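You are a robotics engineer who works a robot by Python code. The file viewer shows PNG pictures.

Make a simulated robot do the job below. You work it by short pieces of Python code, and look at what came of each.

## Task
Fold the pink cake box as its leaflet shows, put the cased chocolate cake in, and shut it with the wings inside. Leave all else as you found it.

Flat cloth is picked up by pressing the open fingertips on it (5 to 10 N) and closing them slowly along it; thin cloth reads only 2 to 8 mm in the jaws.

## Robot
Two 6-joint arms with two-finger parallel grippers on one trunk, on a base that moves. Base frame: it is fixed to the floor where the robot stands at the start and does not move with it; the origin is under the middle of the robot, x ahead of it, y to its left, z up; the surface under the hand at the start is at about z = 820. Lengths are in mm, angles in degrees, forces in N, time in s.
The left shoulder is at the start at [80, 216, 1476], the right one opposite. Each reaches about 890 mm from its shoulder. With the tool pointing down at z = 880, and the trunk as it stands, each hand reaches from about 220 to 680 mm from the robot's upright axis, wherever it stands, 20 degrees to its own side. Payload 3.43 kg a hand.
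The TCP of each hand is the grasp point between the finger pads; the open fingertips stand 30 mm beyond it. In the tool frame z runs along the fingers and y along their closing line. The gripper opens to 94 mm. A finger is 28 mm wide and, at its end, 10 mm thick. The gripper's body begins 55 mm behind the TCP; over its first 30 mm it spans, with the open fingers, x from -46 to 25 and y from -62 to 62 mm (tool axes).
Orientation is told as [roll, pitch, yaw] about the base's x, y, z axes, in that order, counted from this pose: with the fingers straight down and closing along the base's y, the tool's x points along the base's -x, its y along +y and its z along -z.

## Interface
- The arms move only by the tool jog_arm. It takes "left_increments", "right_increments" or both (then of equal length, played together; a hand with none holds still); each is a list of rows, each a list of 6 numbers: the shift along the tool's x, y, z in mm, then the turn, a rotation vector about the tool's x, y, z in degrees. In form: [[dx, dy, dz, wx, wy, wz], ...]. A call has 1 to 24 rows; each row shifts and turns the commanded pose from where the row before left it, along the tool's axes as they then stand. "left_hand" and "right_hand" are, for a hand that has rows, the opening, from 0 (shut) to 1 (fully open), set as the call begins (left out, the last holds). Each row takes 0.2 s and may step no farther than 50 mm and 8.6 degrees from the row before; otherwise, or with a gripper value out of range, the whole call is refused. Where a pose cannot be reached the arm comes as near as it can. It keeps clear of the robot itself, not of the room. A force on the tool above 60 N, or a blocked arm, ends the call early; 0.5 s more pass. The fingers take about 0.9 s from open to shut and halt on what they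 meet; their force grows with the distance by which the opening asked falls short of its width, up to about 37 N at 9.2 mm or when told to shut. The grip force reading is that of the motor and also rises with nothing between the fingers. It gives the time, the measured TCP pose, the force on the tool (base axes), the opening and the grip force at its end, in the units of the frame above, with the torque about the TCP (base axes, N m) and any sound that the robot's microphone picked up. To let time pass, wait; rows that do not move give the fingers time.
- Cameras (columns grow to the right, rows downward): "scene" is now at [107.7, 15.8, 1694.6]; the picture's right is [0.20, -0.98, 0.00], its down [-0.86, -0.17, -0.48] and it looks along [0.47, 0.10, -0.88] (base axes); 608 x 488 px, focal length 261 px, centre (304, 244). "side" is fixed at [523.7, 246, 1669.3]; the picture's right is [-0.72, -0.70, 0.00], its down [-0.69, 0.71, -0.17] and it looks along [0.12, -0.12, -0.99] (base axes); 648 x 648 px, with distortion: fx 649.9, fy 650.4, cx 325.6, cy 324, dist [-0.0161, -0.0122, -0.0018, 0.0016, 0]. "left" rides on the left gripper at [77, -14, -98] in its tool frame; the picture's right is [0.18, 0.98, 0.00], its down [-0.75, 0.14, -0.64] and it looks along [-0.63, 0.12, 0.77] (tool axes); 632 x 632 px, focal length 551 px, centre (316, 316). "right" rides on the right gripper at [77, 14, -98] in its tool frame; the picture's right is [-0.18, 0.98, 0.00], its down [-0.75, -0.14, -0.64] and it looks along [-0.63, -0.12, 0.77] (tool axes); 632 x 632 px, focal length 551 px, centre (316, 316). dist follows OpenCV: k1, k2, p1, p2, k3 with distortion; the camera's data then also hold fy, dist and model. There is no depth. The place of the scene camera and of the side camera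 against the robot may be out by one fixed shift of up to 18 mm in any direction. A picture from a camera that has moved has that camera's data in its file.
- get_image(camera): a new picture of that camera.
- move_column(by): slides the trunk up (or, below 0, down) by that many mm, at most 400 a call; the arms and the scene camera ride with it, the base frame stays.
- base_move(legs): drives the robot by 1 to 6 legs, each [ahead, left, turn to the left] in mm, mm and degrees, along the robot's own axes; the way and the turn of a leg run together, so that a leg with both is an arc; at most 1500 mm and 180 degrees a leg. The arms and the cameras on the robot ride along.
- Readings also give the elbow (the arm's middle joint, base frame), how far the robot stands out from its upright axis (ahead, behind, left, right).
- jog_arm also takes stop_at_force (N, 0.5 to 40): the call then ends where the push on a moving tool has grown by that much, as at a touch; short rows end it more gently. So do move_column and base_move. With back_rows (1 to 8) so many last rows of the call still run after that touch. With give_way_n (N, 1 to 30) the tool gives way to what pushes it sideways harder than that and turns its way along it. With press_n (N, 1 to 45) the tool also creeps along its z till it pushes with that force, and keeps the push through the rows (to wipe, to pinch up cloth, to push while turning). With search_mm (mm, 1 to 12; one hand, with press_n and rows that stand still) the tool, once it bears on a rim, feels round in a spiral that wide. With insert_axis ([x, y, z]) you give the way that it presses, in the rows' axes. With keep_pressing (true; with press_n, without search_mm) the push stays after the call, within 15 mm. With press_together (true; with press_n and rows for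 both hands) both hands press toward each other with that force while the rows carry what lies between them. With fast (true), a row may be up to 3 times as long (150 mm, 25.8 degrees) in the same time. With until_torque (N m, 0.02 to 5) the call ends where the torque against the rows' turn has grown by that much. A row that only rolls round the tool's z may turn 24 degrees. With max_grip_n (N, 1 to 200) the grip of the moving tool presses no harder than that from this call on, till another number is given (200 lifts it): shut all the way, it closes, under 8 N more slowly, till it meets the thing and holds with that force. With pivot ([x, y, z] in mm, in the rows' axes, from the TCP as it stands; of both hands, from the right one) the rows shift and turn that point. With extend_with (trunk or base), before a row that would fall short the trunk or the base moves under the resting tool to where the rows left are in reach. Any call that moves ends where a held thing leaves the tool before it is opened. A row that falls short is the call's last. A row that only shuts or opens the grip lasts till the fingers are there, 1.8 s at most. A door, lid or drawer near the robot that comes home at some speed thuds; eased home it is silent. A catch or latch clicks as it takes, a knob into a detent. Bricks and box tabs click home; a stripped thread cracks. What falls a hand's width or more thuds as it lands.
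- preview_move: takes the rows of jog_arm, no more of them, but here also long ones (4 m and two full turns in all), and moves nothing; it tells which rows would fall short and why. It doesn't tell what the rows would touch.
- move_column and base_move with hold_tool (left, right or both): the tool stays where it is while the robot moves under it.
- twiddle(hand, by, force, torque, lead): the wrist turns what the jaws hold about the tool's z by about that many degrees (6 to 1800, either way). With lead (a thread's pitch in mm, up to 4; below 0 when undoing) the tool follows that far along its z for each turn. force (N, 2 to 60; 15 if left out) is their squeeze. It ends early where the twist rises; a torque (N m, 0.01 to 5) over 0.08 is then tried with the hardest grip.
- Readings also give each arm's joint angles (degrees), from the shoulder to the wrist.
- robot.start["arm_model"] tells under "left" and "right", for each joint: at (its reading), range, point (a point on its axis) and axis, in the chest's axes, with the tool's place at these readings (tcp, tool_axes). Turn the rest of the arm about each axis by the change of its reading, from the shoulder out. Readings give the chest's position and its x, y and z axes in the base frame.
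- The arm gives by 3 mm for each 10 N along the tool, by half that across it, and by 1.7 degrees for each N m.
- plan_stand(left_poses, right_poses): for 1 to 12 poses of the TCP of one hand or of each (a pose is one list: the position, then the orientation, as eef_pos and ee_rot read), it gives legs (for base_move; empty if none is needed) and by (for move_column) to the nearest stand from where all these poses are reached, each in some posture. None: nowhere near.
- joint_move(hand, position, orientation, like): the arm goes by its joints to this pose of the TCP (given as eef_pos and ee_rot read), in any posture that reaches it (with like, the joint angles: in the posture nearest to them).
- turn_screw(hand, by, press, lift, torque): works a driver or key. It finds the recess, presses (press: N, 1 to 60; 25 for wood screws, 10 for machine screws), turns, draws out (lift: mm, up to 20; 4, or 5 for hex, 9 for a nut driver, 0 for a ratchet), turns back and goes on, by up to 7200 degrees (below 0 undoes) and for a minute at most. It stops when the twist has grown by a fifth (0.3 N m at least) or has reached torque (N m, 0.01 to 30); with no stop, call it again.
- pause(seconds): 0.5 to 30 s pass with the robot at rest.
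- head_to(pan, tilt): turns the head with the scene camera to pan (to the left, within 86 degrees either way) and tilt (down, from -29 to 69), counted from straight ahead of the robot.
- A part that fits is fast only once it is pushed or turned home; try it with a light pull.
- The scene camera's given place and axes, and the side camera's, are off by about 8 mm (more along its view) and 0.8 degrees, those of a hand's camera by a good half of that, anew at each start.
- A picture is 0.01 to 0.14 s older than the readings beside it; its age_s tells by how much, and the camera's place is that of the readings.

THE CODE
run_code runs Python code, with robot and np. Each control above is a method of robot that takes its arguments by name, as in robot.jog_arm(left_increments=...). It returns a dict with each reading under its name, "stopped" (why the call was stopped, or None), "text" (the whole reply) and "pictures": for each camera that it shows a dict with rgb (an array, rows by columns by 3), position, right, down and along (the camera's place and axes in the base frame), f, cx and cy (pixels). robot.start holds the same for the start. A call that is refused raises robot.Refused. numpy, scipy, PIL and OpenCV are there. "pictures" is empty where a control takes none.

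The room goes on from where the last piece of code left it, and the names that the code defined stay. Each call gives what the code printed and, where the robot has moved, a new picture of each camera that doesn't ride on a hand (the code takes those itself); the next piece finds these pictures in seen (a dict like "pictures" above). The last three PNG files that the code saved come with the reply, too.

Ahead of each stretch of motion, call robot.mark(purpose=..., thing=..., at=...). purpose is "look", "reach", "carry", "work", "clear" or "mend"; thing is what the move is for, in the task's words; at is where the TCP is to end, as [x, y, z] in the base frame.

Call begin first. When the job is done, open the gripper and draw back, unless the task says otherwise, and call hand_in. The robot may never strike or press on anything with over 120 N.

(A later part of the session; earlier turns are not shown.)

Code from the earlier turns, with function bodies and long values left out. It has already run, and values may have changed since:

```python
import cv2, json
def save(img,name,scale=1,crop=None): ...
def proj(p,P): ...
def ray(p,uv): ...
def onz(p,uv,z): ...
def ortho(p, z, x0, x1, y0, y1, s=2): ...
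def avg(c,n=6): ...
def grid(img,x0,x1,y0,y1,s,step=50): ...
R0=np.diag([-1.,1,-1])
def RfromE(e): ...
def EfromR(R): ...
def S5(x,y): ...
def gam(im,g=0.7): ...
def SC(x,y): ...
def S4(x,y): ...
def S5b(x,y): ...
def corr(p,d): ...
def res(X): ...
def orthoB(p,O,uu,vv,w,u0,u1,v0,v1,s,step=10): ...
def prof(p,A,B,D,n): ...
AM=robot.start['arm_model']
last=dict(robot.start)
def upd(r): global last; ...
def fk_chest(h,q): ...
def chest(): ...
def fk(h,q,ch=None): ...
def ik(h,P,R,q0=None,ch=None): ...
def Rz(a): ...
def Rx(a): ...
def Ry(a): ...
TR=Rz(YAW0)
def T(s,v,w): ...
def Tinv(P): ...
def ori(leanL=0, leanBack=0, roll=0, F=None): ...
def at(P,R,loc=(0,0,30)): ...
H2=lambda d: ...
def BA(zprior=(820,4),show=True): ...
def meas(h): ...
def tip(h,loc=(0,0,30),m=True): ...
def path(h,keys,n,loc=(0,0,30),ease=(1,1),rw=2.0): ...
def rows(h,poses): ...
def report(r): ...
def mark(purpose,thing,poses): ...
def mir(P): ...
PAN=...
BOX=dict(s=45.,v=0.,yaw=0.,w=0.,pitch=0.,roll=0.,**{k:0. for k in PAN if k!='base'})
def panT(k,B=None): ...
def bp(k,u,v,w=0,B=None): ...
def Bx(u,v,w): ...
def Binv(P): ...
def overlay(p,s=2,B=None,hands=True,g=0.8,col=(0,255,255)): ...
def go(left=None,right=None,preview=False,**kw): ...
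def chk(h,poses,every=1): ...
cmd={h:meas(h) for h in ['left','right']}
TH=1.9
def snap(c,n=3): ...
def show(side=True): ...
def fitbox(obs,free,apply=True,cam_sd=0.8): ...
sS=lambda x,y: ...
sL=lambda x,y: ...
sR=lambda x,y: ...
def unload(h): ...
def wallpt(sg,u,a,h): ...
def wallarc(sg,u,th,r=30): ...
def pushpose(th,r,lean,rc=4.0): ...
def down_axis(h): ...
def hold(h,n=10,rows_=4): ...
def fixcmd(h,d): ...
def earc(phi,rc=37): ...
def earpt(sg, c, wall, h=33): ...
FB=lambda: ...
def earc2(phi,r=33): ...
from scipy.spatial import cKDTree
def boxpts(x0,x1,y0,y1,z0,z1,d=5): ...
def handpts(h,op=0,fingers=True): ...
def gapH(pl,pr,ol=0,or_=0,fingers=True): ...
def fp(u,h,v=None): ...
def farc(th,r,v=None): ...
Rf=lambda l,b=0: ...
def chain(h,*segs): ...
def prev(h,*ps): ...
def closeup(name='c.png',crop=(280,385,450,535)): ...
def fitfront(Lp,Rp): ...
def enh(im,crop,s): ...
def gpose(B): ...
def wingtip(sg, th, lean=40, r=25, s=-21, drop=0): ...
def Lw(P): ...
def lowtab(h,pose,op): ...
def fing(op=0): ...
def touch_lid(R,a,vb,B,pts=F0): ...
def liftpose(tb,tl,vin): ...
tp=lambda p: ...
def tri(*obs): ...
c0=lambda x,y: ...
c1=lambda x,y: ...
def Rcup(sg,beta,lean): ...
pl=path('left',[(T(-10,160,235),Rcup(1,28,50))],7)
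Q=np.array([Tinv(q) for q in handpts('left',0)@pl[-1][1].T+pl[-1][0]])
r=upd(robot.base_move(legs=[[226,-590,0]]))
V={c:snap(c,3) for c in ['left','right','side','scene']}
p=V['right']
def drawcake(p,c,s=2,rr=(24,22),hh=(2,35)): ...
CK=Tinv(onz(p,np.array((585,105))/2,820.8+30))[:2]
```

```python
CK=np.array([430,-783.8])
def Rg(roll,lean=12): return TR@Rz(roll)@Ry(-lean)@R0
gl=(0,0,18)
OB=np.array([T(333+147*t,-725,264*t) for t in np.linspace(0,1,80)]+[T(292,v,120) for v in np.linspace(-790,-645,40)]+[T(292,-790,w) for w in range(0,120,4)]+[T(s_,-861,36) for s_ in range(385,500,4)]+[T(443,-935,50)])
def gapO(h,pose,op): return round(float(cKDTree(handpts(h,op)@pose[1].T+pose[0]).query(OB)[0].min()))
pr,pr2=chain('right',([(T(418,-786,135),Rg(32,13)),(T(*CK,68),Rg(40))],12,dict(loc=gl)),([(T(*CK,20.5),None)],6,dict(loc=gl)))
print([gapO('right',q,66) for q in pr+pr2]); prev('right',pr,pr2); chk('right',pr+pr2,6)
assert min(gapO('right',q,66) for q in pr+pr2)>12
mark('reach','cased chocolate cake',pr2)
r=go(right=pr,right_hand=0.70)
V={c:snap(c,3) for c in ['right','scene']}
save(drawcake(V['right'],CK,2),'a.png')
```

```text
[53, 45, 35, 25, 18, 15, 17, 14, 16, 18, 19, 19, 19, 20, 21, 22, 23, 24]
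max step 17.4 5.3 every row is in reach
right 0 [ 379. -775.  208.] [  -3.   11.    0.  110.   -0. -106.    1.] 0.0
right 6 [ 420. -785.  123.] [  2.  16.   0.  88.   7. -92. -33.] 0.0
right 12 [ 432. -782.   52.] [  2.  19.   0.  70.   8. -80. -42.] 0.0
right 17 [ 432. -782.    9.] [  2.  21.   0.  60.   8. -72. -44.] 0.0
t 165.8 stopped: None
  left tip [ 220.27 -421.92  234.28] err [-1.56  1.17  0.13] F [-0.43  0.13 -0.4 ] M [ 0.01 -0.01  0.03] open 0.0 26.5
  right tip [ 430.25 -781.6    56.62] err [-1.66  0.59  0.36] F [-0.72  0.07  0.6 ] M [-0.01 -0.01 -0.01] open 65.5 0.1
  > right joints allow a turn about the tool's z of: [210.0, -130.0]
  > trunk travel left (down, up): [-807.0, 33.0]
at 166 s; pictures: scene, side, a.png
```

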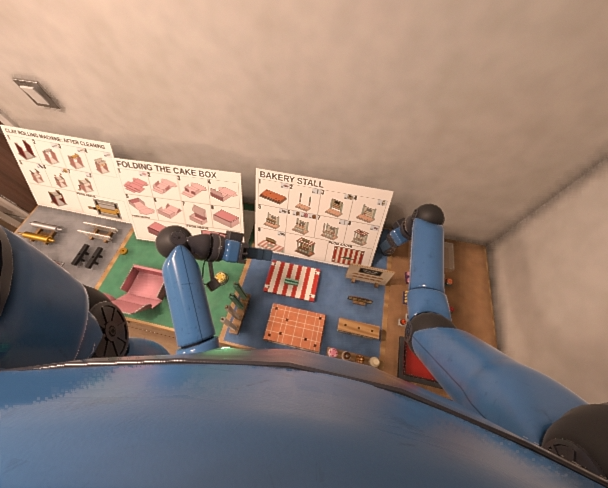

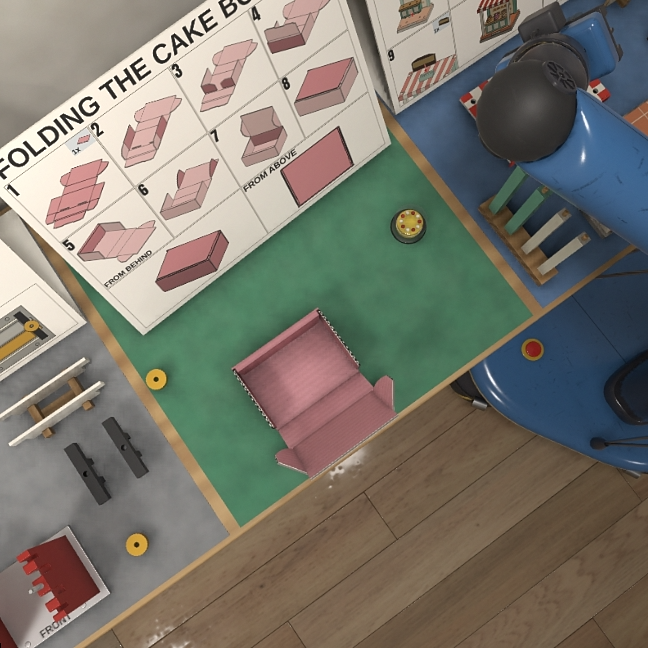

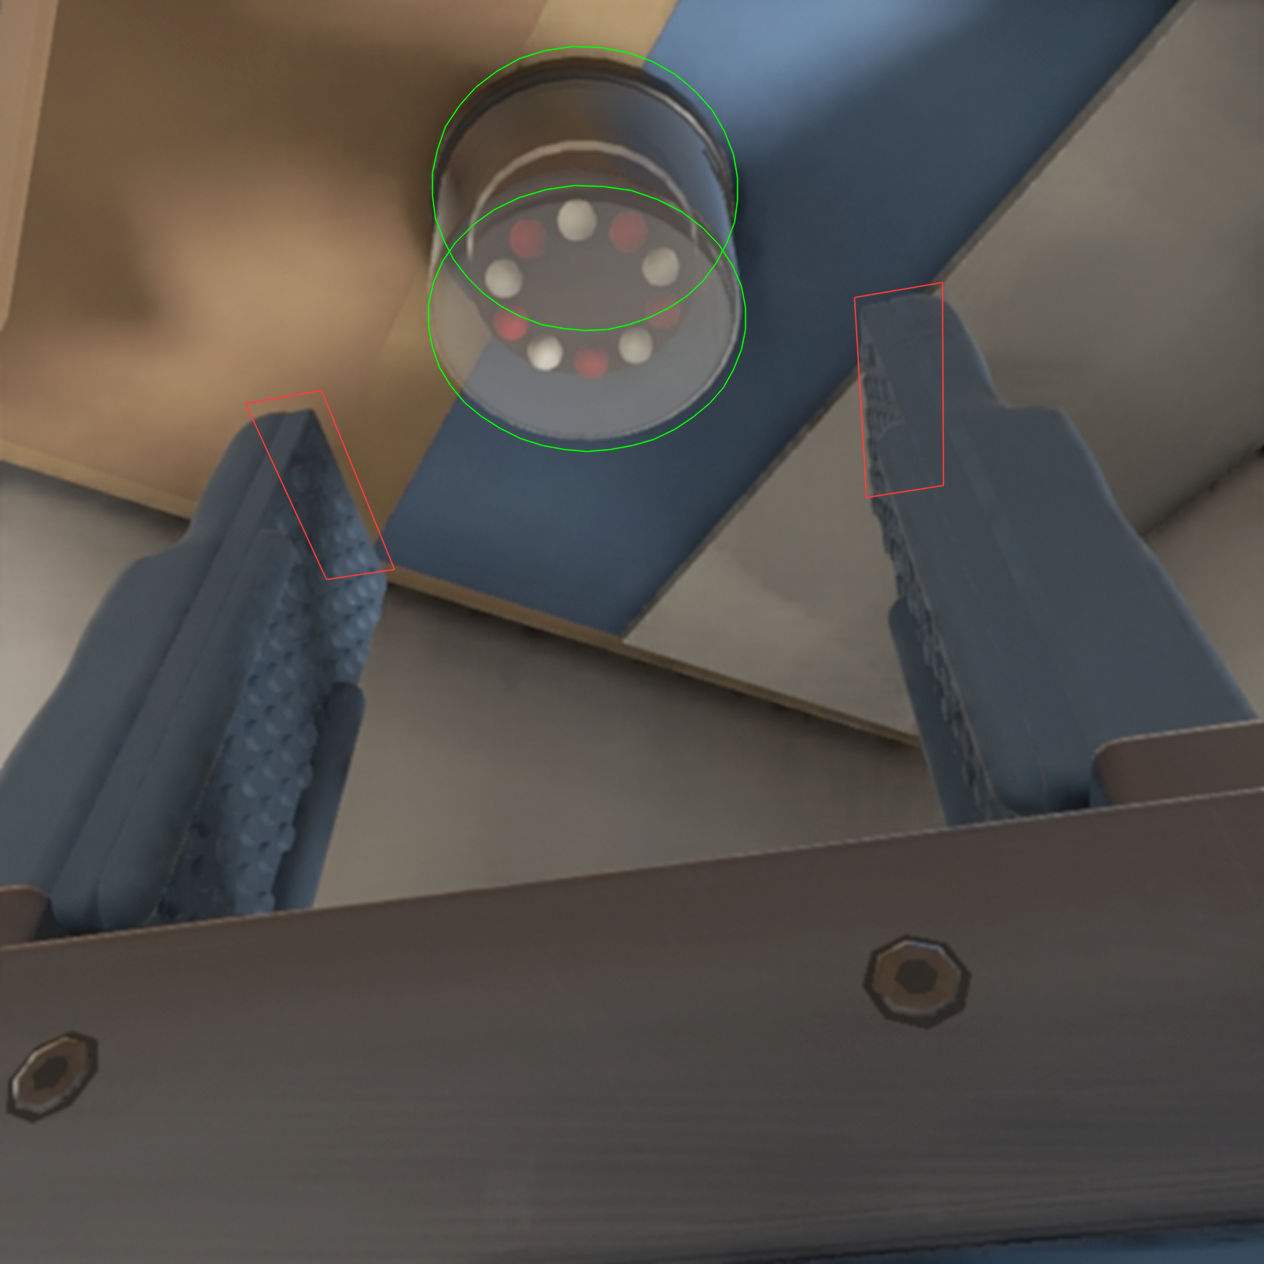

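```python
fixcmd('right',(-1.3,0.6,0.2))
pr=path('right',[(T(CK[0]-0.3,CK[1]-0.3,21),None)],6,loc=gl)
r=go(right=pr)
r=go(right=[cmd['right']],right_hand=0,max_grip_n=12)
V={c:snap(c,3) for c in ['right','scene']}
save(drawcake(V['right'],CK,2),'a.png')
```

```text
t 167.4 stopped: None
  left tip [ 220.39 -421.9   234.2 ] err [-1.44  1.19  0.05] F [-0.15  0.28 -1.  ] M [-0.02  0.01 -0.04] open 0.0 26.8
  right tip [ 431.2  -781.77    9.54] err [-0.41  0.73  0.28] F [ 0.52 -0.62  1.  ] M [ 0.01 -0.02 -0.02] open 65.5 0.0
  > right joints allow a turn about the tool's z of: [210.0, -120.0]
  > trunk travel left (down, up): [-807.0, 33.0]
t 169.3 stopped: None
  left tip [ 220.06 -421.81  234.3 ] err [-1.77  1.28  0.15] F [ 0.25 -0.26  0.5 ] M [-0.03  0.   -0.03] open 0.0 26.9
  right tip [ 431.1  -781.3     9.87] err [-0.51  1.2   0.61] F [ 0.89 -0.45  0.4 ] M [-0.03  0.02  0.  ] open 43.3 10.2
  > left_mean force: [0.16, 0.13, -0.09]
  > right_mean force: [-0.04, 0.07, 0.41]
  > right joints allow a turn about the tool's z of: [210.0, -120.0]
  > trunk travel left (down, up): [-807.0, 33.0]
at 169 s; pictures: scene, side, a.png
```

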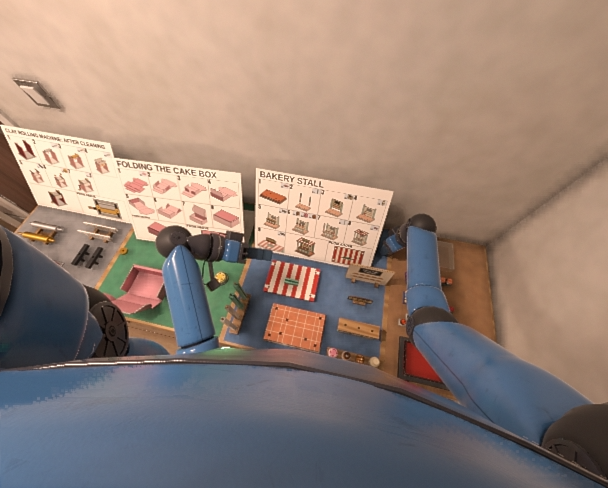

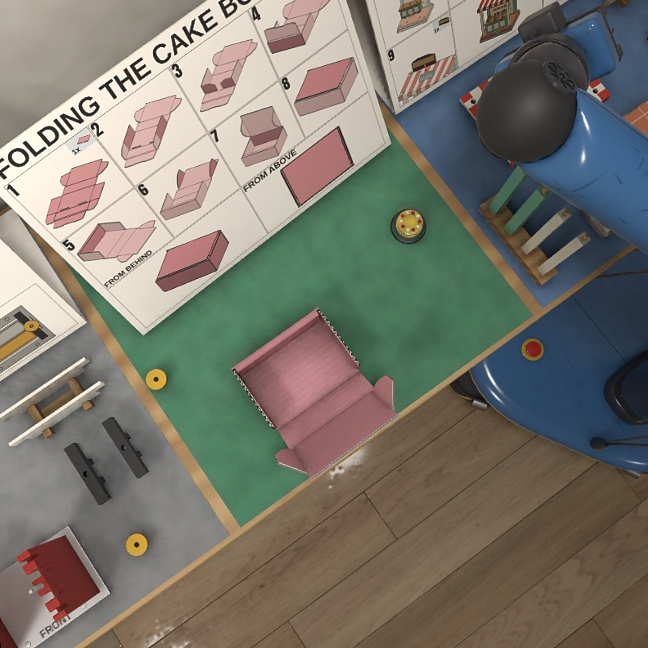

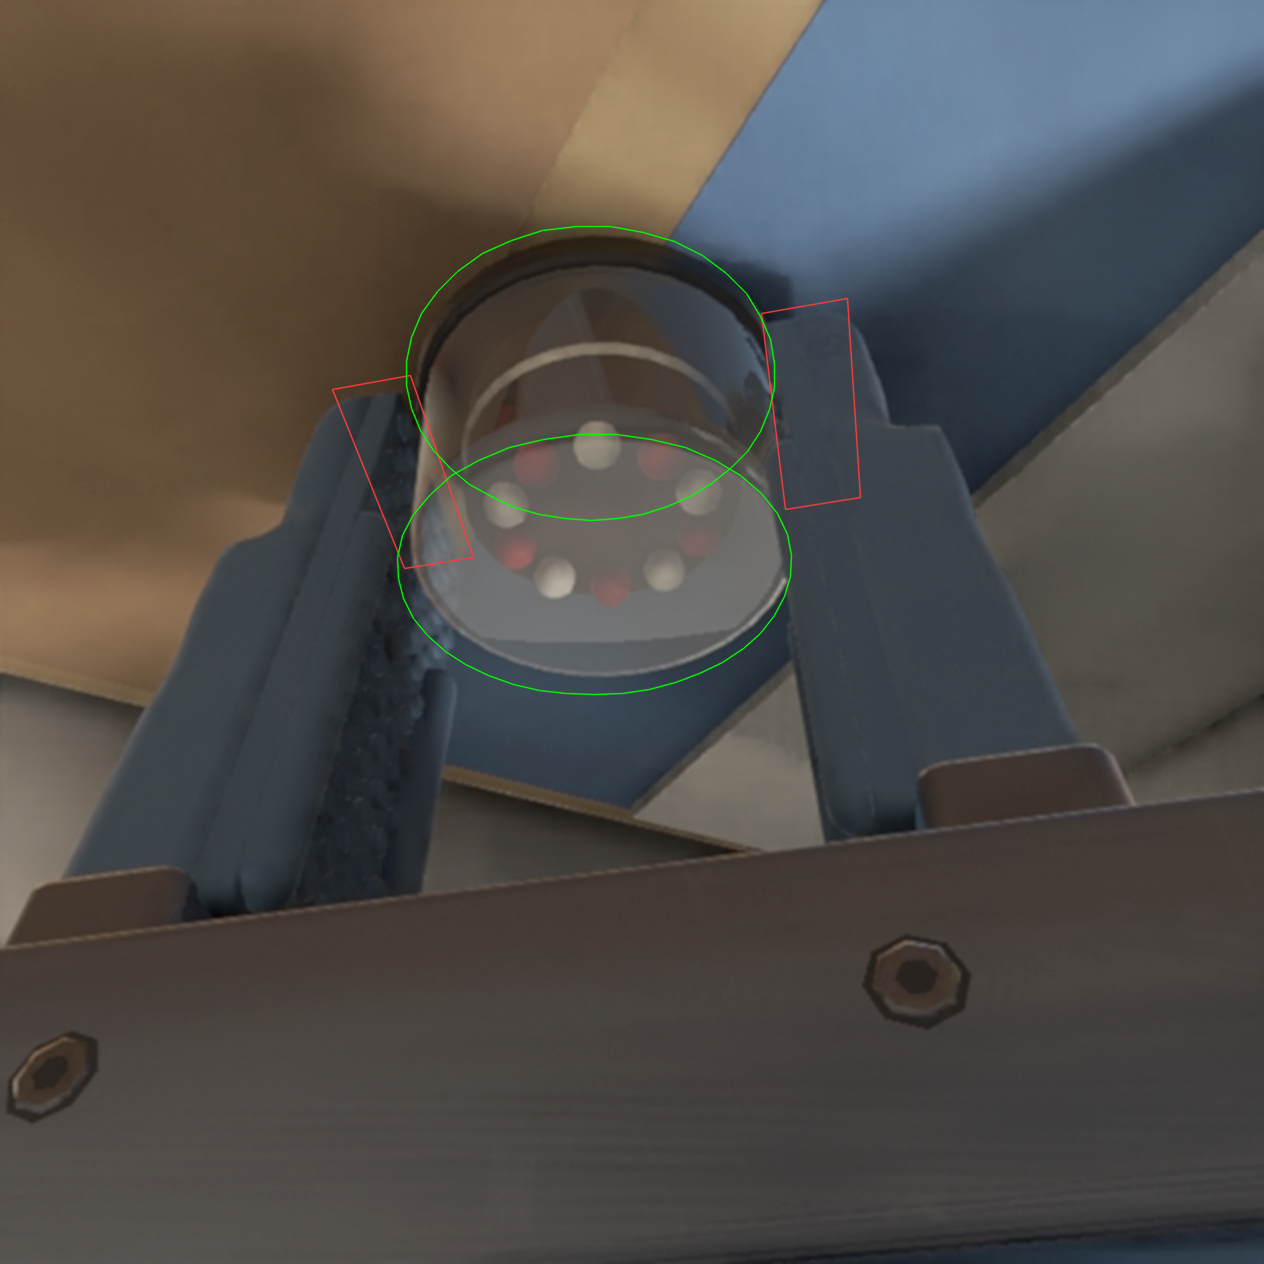

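```python
P,R=meas('right'); ck=R.T@(T(CK[0],CK[1],0)-P); ck[1]=0; print('cake base in tool',ck)
G,AL,A0=24,40,56
def cup(sg,tb,tl,beta,out=0,back=0,up=0,B=None,a0=None):
    B=dict(B or BOX,back=tb,lid=tl); psi=np.radians(180-tb-tl-beta)
    U=bp('lid',132.5+(a0 or A0),-sg*(58.4+out-G*np.cos(np.radians(AL))),-TH/2-back-11*abs(np.sin(psi)),B)+[0,0,up]
    R=TR@Rz(B['yaw']-180)@Ry(-beta)@Rx(-sg*AL)@R0
    return at(U,R,(0,-sg*G/2,30))
KS=[(48,17,70,24,14),(48,17,70,12,0),(62,23,70,12,0),(73,28,70,7,0),(80,33,67,1,0),(88,42,50,0,0,1),(91,54,35,0,0,1),(91,67,22,0,0,1),(92,70,18,11),(92,88,0,11)]
rob=Tinv(np.r_[last['robot x, y, heading'][:2],820.8]); print(rob)
for sb in (-385,-350):
    d=TR@(np.array([sb,10,0])-[rob[0],rob[1],0])
    for h,sg in (('left',1),('right',-1)):
        q=None
        if h=='right':
            p,R=at(Bx(53,0,2.2),Rg(80),ck); q,e=ik(h,p-d,R); print('place',q.round(),round(e,1)); q=np.array([10,-10,0,90,40,-80,-10.])
        for k in KS[::2]+KS[-1:]:
            p,R=cup(sg,*k); q,e=ik(h,p-d,R,q); print(sb,h,k[:3],Tinv(tp((p,R))).round(),q.round(),round(e,1),lowtab(h,(p,R),24))
```

```text
cake base in tool [ 4.47  0.   39.14]
[-153.94 -584.71    0.  ]
-385 left (48, 17, 70) [13. 83. 72.] [   3.  -24.    0.   87.   96.  -43. -100.] 0.0 [ 21.3 100.1  54. ]
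-385 left (62, 23, 70) [55. 71. 92.] [ -2. -20.   0.  89.  91. -39. -91.] 0.0 [63.8 88.1 74.2]
-385 left (80, 33, 67) [100.  60.  93.] [ -4. -13.   0.  86.  84. -37. -81.] 0.0 [107.1  77.1  74.5]
-385 left (91, 54, 35) [130.  59.  72.] [ -3.  -2.   0.  85.  47. -58. -27.] 0.0 [126.2  76.1  52.7]
-385 left (92, 70, 18) [136.  70.  56.] [ -1.   7.   0.  77.  43. -71. -16.] 0.0 [127.   87.1  37.8]
-385 left (92, 88, 0) [137.  70.  38.] [ -1.  18.   0.  60.  41. -80.  -7.] 0.0 [150.6  87.1  23.8]
place [-22.  16.   0.  67.  10. -77. -60.] 0.0
-385 right (48, 17, 70) [ 13. -63.  72.] [   4.  -24.    0.   88.   96.  -44. -100.] 0.0 [ 21.3 -80.1  54. ]
-385 right (62, 23, 70) [ 55. -51.  92.] [ -0. -20.   0.  89.  91. -39. -91.] 0.0 [ 63.8 -68.1  74.2]
-385 right (80, 33, 67) [100. -40.  93.] [ -3. -14.   0.  86.  84. -37. -81.] 0.0 [107.1 -57.1  74.5]
-385 right (91, 54, 35) [130. -39.  72.] [ -2.  -2.   0.  86.  47. -58. -27.] 0.0 [126.2 -56.1  52.7]
-385 right (92, 70, 18) [136. -50.  56.] [ -0.   6.   0.  77.  43. -71. -16.] 0.0 [127.  -67.1  37.8]
-385 right (92, 88, 0) [137. -50.  38.] [ -0.  17.   0.  61.  41. -81.  -7.] 0.0 [150.6 -67.1  23.8]
-350 left (48, 17, 70) [13. 83. 72.] [   3.  -29.    0.   90.   98.  -44. -103.] 0.0 [ 21.3 100.1  54. ]
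-350 left (62, 23, 70) [55. 71. 92.] [ -2. -25.   0.  92.  94. -39. -94.] 0.0 [63.8 88.1 74.2]
-350 left (80, 33, 67) [100.  60.  93.] [ -4. -18.   0.  90.  86. -36. -82.] 0.0 [107.1  77.1  74.5]
-350 left (91, 54, 35) [130.  59.  72.] [ -3.  -7.   0.  91.  47. -57. -27.] 0.0 [126.2  76.1  52.7]
-350 left (92, 70, 18) [136.  70.  56.] [ -1.   1.   0.  84.  42. -72. -15.] 0.0 [127.   87.1  37.8]
-350 left (92, 88, 0) [137.  70.  38.] [ -1.  11.   0.  70.  40. -82.  -5.] 0.0 [150.6  87.1  23.8]
place [-24.  11.   0.  75.  10. -79. -57.] 0.0
-350 right (48, 17, 70) [ 13. -63.  72.] [   5.  -29.    0.   90.   98.  -45. -103.] 0.0 [ 21.3 -80.1  54. ]
-350 right (62, 23, 70) [ 55. -51.  92.] [ -1. -25.   0.  92.  94. -39. -94.] 0.0 [ 63.8 -68.1  74.2]
-350 right (80, 33, 67) [100. -40.  93.] [ -3. -19.   0.  90.  86. -37. -83.] 0.0 [107.1 -57.1  74.5]
-350 right (91, 54, 35) [130. -39.  72.] [ -2.  -8.   0.  91.  47. -58. -27.] 0.0 [126.2 -56.1  52.7]
-350 right (92, 70, 18) [136. -50.  56.] [ -0.   1.   0.  84.  42. -72. -15.] 0.0 [127.  -67.1  37.8]
-350 right (92, 88, 0) [137. -50.  38.] [ -0.  11.   0.  70.  40. -83.  -6.] 0.0 [150.6 -67.1  23.8]
at 169 s; pictures: none, as the robot has not moved
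```

```python
pr=path('right',[(T(CK[0]-1,CK[1]-2,35),None),(T(412,-790,120),None),(T(385,-790,182),None)],11,loc=ck)
print([gapO('right',q,44) for q in pr]); go(right=pr,preview=True); chk('right',pr,5)
assert min(gapO('right',q,44) for q in pr)>12
mark('carry','cased chocolate cake',[at(Bx(53,0,2.2),Rg(80),ck)])
r=go(right=pr)
assert r['stopped'] is None and r['right_opening']>40
r=upd(robot.base_move(legs=[[-219,596,0]])); print(r['robot x, y, heading'],Tinv(np.r_[last['robot x, y, heading'][:2],820.8]))
for h in ['left','right']: cmd[h]=meas(h)
report(r)
V={c:snap(c,3) for c in ['left','right','side','scene']}; show()
```

```text
[26, 25, 25, 28, 28, 29, 31, 37, 49, 59, 63]
right_increments 11 max 21.2 0.0
every row is in reach
right 0 [ 432. -783.   16.] [  2.  21.   0.  61.   8. -73. -44.] 0.0
right 5 [ 418. -788.  114.] [  3.  17.   0.  84.   8. -92. -42.] 0.0
right 10 [ 387. -788.  192.] [   3.   15.    0.  102.    9. -107.  -40.] 0.0
t 171.9 stopped: None
  left tip [ 220.28 -421.9   234.22] err [-1.54  1.19  0.07] F [ 0.15 -0.28 -0.2 ] M [ 0.03  0.02 -0.01] open 0.0 26.6
  right tip [ 387.11 -787.08  191.93] err [0.22 1.33 0.07] F [ 0.91 -0.55 -0.5 ] M [-0.01  0.04  0.  ] open 43.3 9.5
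  > right joints allow a turn about the tool's z of: [210.0, -130.0]
  > trunk travel left (down, up): [-807.0, 33.0]
[105.7, 299.6, -9.8] [-381.69    6.74    0.  ]
t 176.6 stopped: None
  left tip [ -5.88 167.95 234.76] err [0. 0. 0.] F [-0.17  0.38 -0.4 ] M [-0.02 -0.01 -0.03] open 0.0 26.3
  right tip [ 162.6  -196.05  190.62] err [0. 0. 0.] F [-0.6  -0.62 -1.  ] M [ 0.02 -0.01 -0.02] open 43.3 9.7
  > trunk travel left (down, up): [-807.0, 33.0]
at 177 s; pictures: scene, side, a.png, b.png
```

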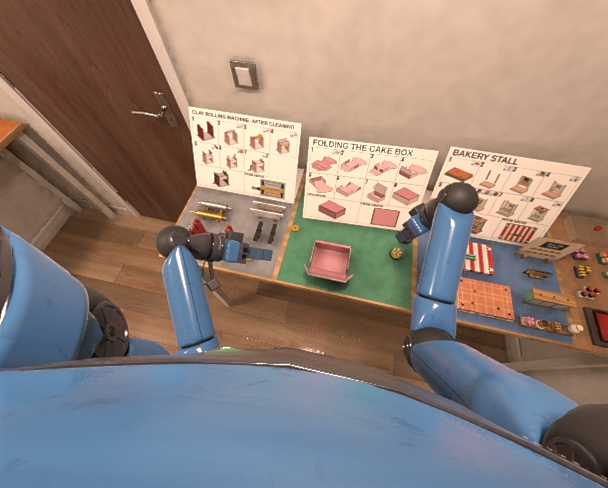

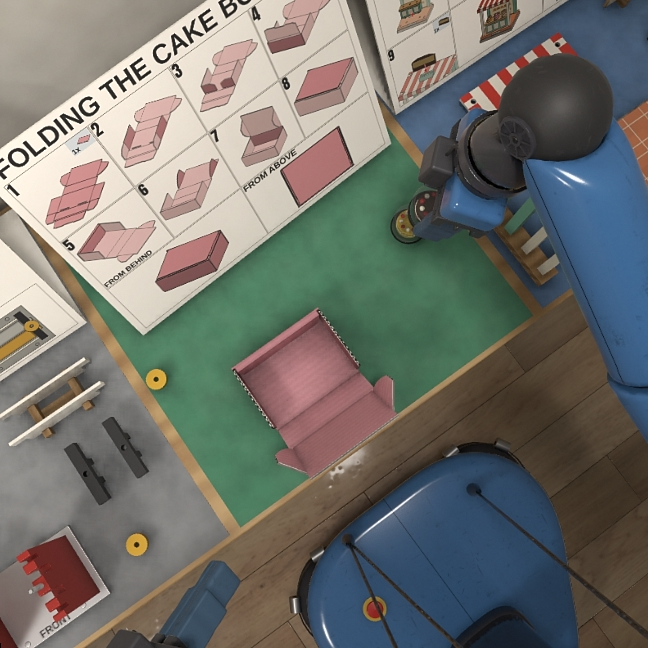

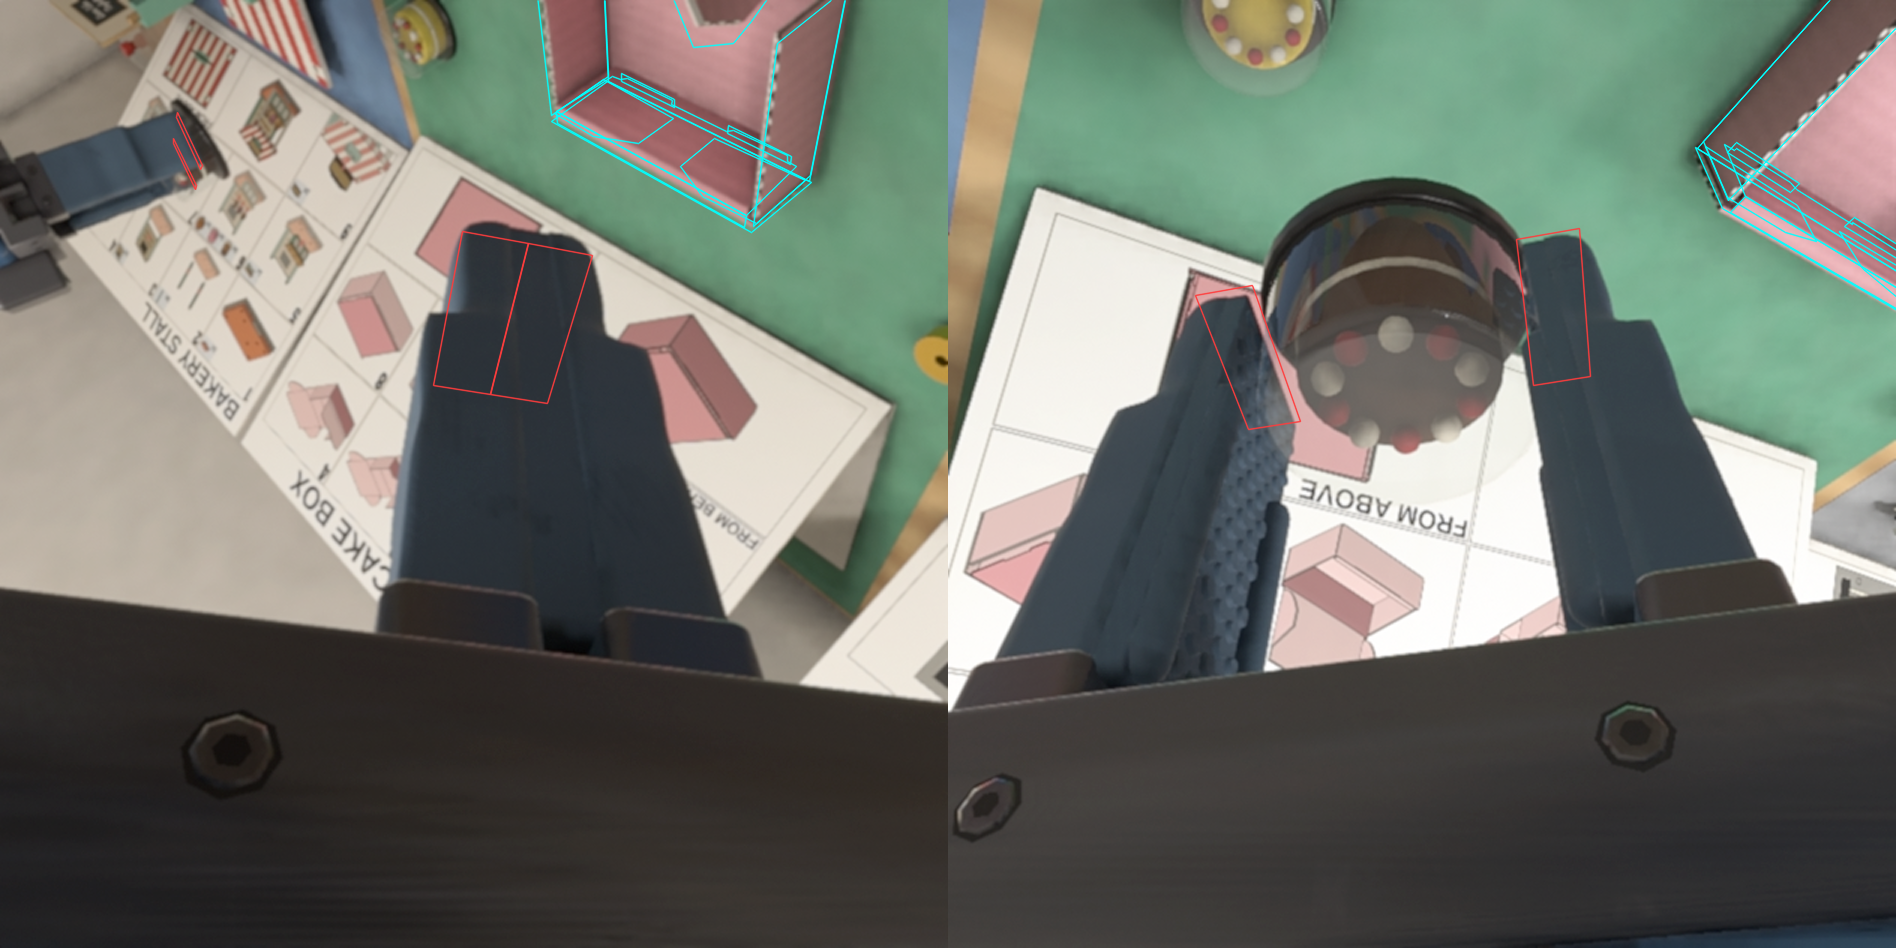

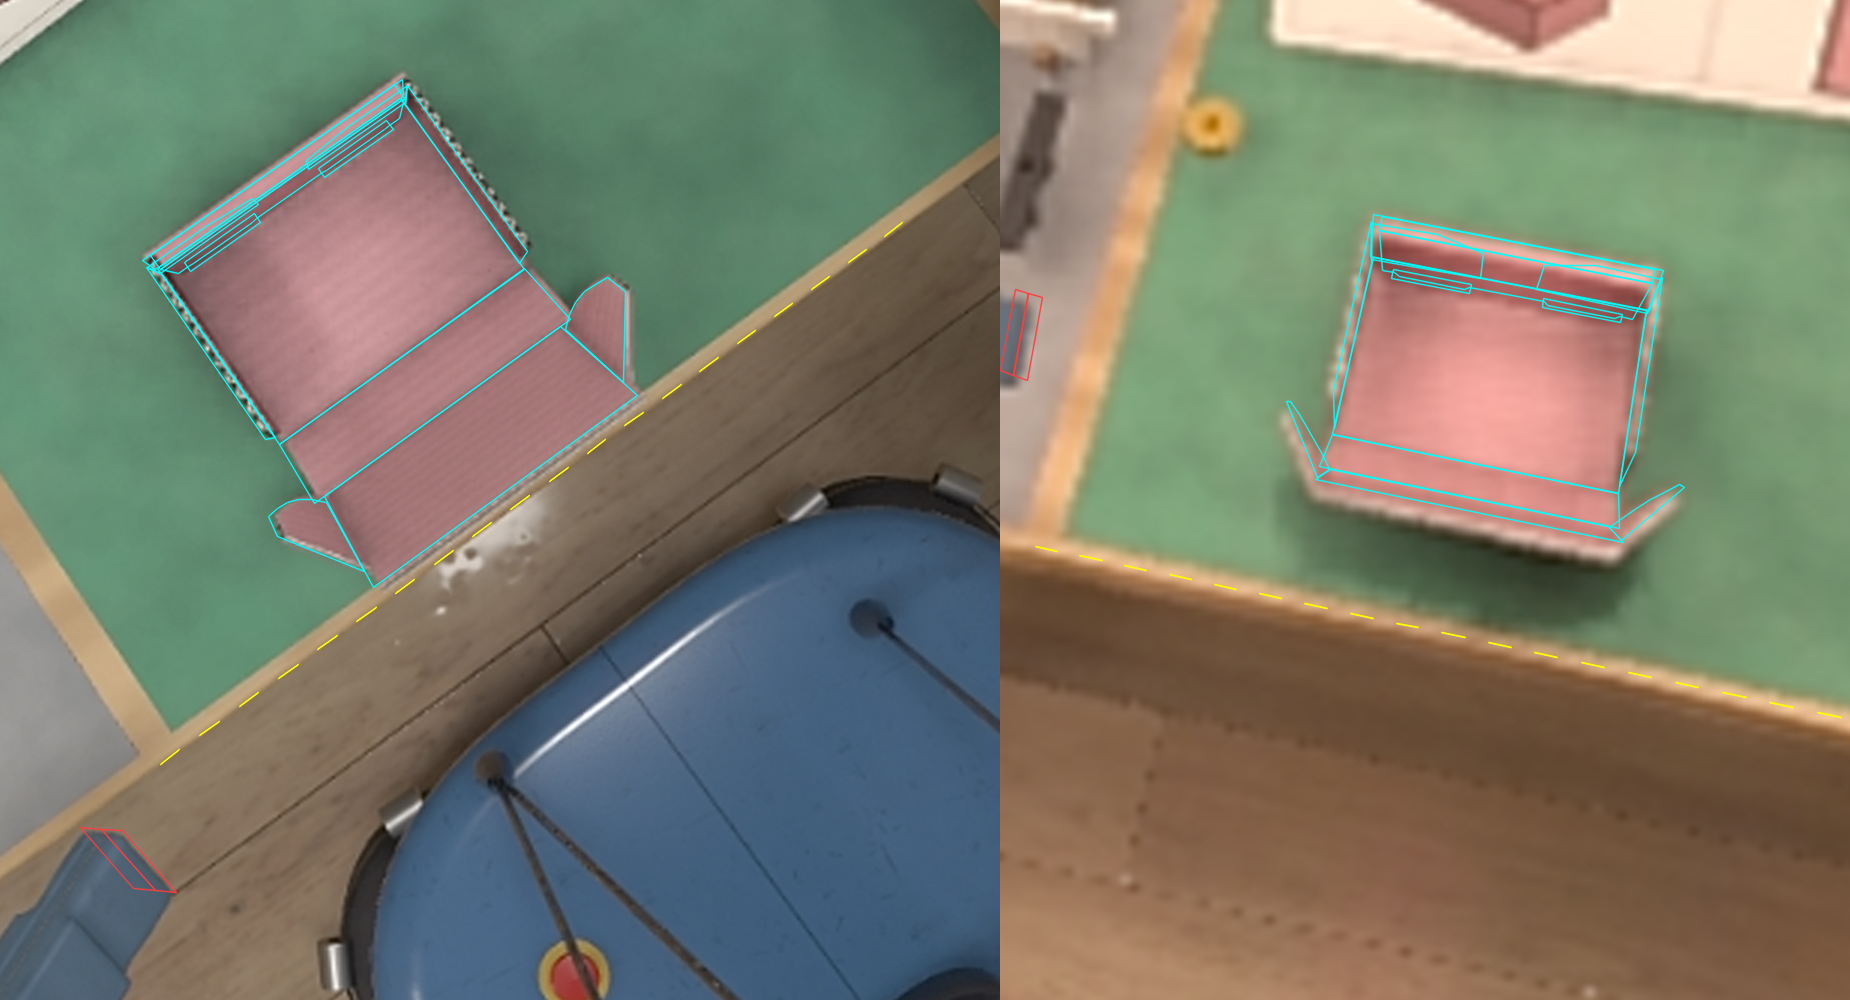

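```python
def boxcloud(B=None,skip=('base',),step=2.0):
    L=[]
    for k in PAN:
        if k in skip: continue
        pg=np.array(PAN[k][3],np.float32); lo,hi=pg.min(0),pg.max(0); Rl,t=panT(k,B)
        uv=[(u,v,0) for u in np.arange(lo[0],hi[0]+.1,step) for v in np.arange(lo[1],hi[1]+.1,step) if cv2.pointPolygonTest(pg,(float(u),float(v)),False)>=0]
        for a,b in zip(pg,np.roll(pg,1,0)): uv+=[(*(a+(b-a)*t_),0) for t_ in np.linspace(0,1,int(np.linalg.norm(b-a))+2)]
        L.append(np.array(uv)@Rl.T+t)
    return np.vstack(L)
def gapB(h,pose,op,tree): return round(float(tree.query(handpts(h,op)@pose[1].T+pose[0])[0].min())-1.1,1)
BOX.update(back=47.5,lid=17)
tree=cKDTree(boxcloud())
pr=path('right',[(T(132,-70,135),Rg(68)),(Bx(53,3,62),Rg(81)),(Bx(53,0,30),Rg(82)),(Bx(53,0,3.0),None)],18,loc=ck)
g=[gapB('right',q,44,tree) for q in pr]; print(g,gapB('right',pr[-1],52,tree),[gapH(cmd['left'],q,0,44) for q in pr[::4]]); go(right=pr,preview=True)
assert min(g)>5
mark('carry','cased chocolate cake',pr)
r=go(right=pr)
V={c:snap(c,2) for c in ['left','right','side','scene']}; show(); print(Tinv(tip('right',ck)))
```

```text
[159.4, 151.1, 139.1, 123.8, 108.2, 93.6, 80.5, 69.8, 62.1, 59.2, 62.3, 54.9, 40.3, 25.5, 14.6, 14.0, 10.2, 6.9] 4.0 [347.1, 284.7, 218.7, 165.8, 175.9]
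right_increments 18 max 23.1 4.1
every row is in reach
t 180.4 stopped: None
  left tip [ -7.12 169.   234.62] err [-1.24  1.05 -0.13] F [-0.55 -0.91  0.2 ] M [-0.    0.02 -0.01] open 0.0 26.8
  right tip [114.19  13.66  13.22] err [-0.95  1.2   0.35] F [ 0.63  0.42 -0.7 ] M [-0.01 -0.   -0.01] open 43.3 10.4
  > right joints allow a turn about the tool's z of: [230.0, -110.0]
  > trunk travel left (down, up): [-807.0, 33.0]
[113.85  11.22   3.35]
at 180 s; pictures: scene, side, a.png, b.png
```

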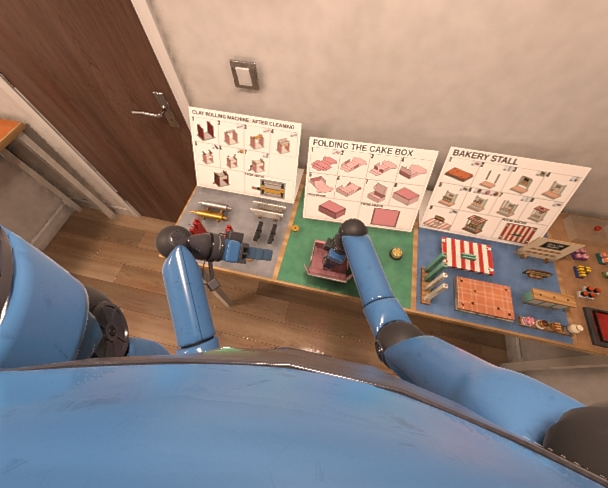

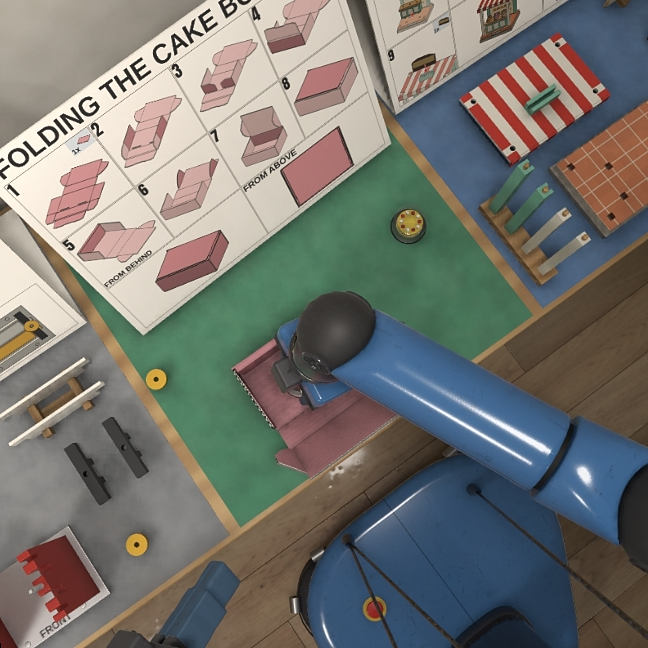

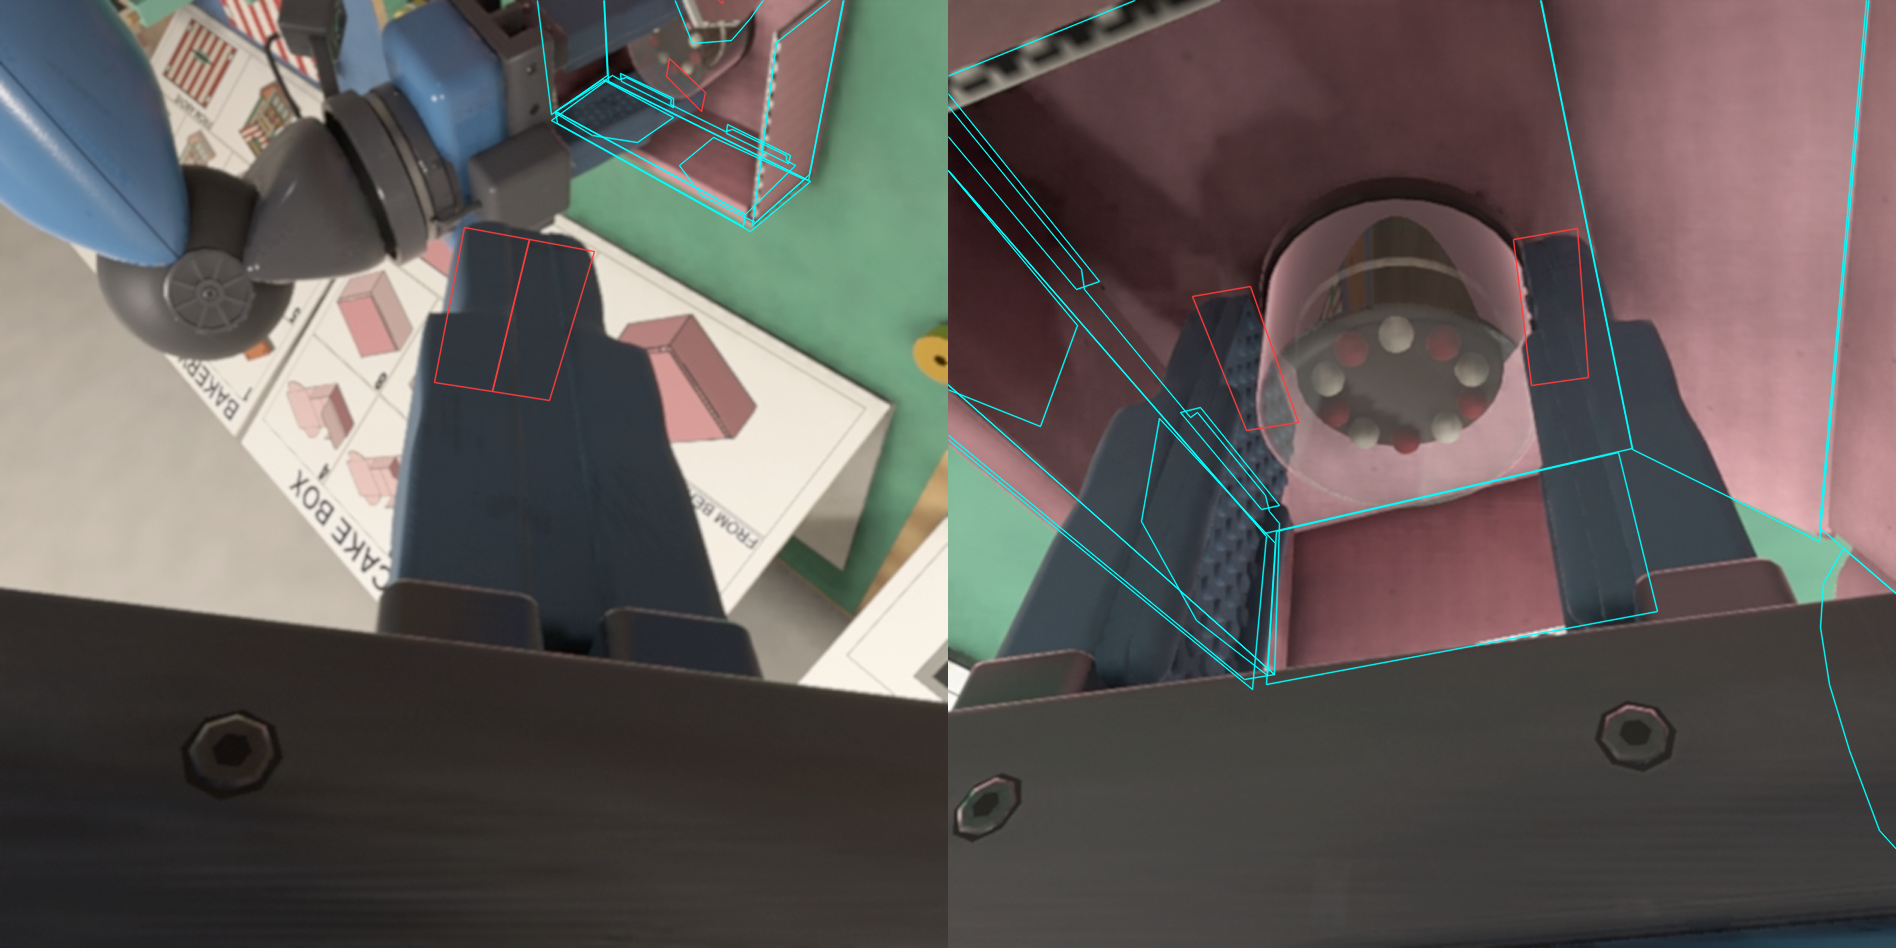

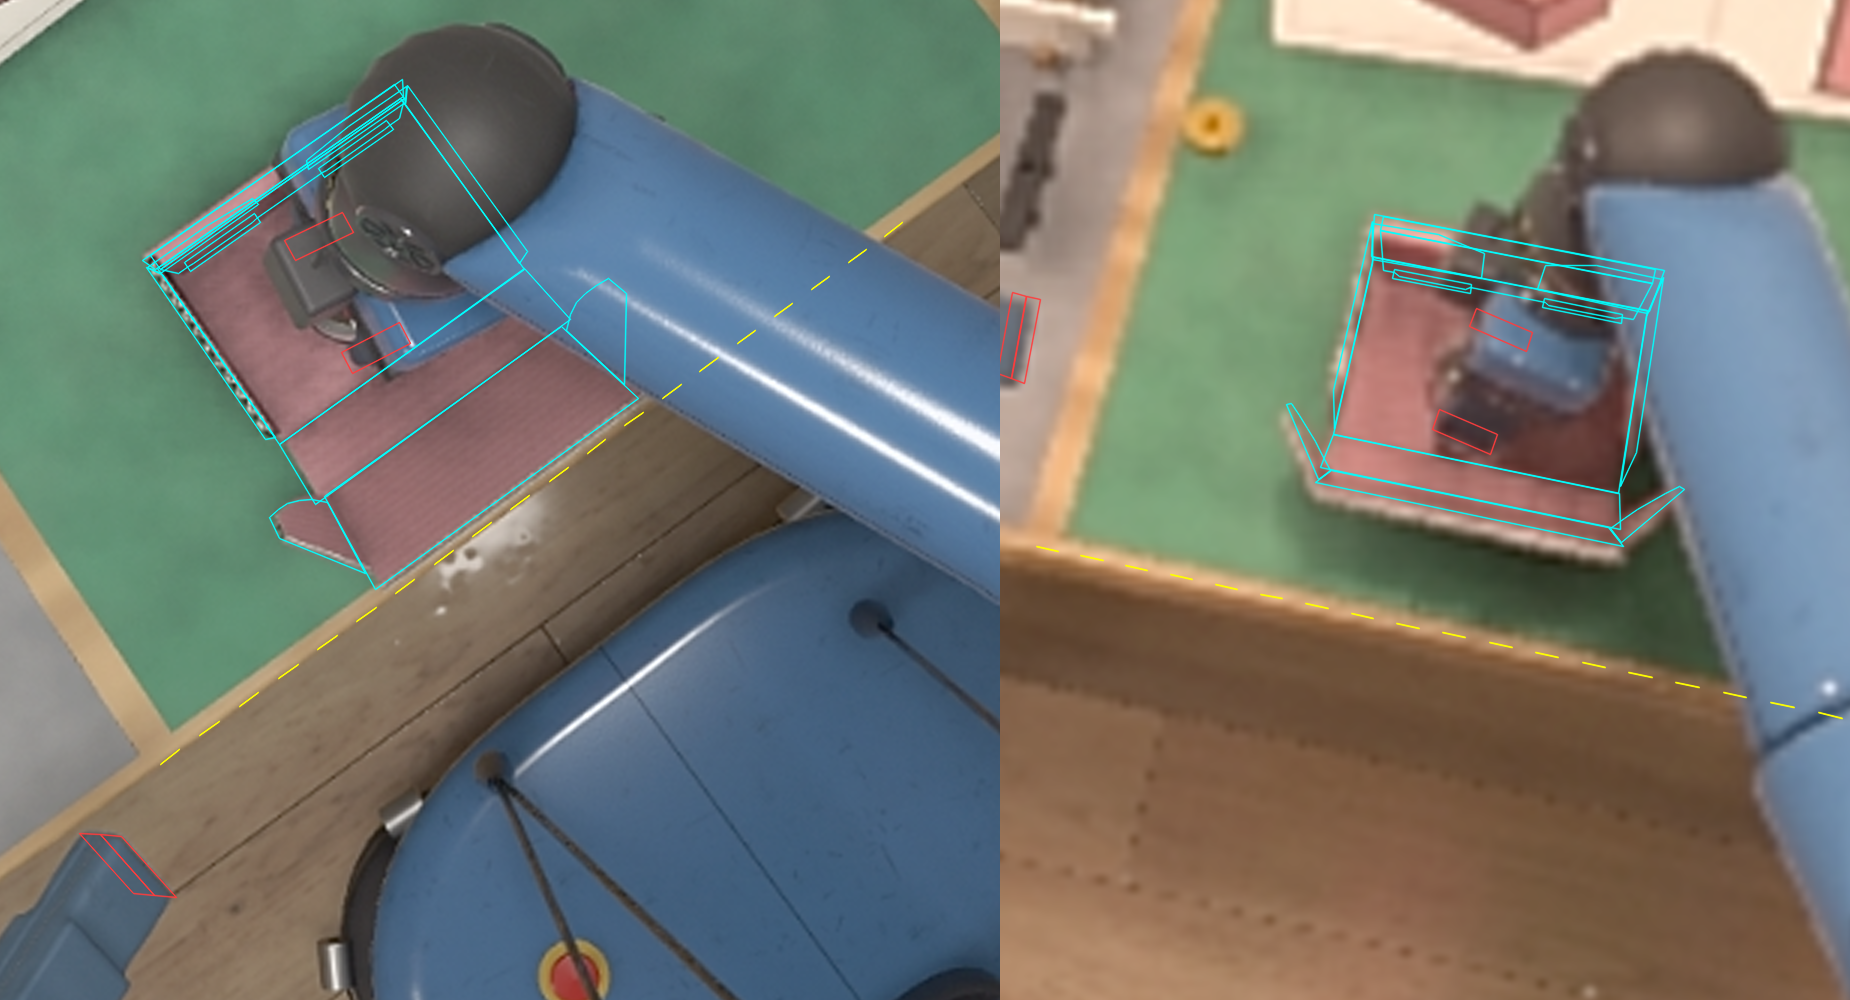

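```python
pr=path('right',[(tip('right',ck,False)+TR@np.array([2,-0.8,-1.5]),None)],2,loc=ck)
r=go(right=pr); print(Tinv(tip('right',ck)))
P0=Tinv(tip('right',m=False))
pr=[cmd['right']]*3+path('right',[(T(P0[0],P0[1]-1,32),None),(T(P0[0],P0[1]-8,58),None)],5)
mark('clear','cased chocolate cake',pr)
r=go(right=pr,right_hand=0.56)
V={c:snap(c,2) for c in ['left','right','side','scene']}; show()
```

```text
t 181.0 stopped: None
  left tip [ -7.41 169.13 234.7 ] err [-1.53  1.18 -0.05] F [-0.21 -0.55  0.2 ] M [-0.01  0.03  0.02] open 0.0 26.5
  right tip [115.66  13.3   12.92] err [-1.49  1.65  1.56] F [-0.06  0.9   0.3 ] M [ 0.05 -0.06  0.03] open 43.3 10.1
  > right joints allow a turn about the tool's z of: [230.0, -110.0]
  > trunk travel left (down, up): [-807.0, 33.0]
[115.32  10.87   3.05]
t 183.2 stopped: None
  left tip [ -7.34 169.04 234.71] err [-1.45  1.09 -0.05] F [ 0.35 -0.24  0.  ] M [-0.06 -0.02  0.  ] open 0.0 26.5
  right tip [116.2    3.58  57.98] err [-0.95 -0.07 -0.02] F [1.33 1.06 0.3 ] M [ 0.01 -0.03 -0.05] open 52.3 0.1
  > right joints allow a turn about the tool's z of: [230.0, -110.0]
  > trunk travel left (down, up): [-807.0, 33.0]
at 183 s; pictures: scene, side, a.png, b.png
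```

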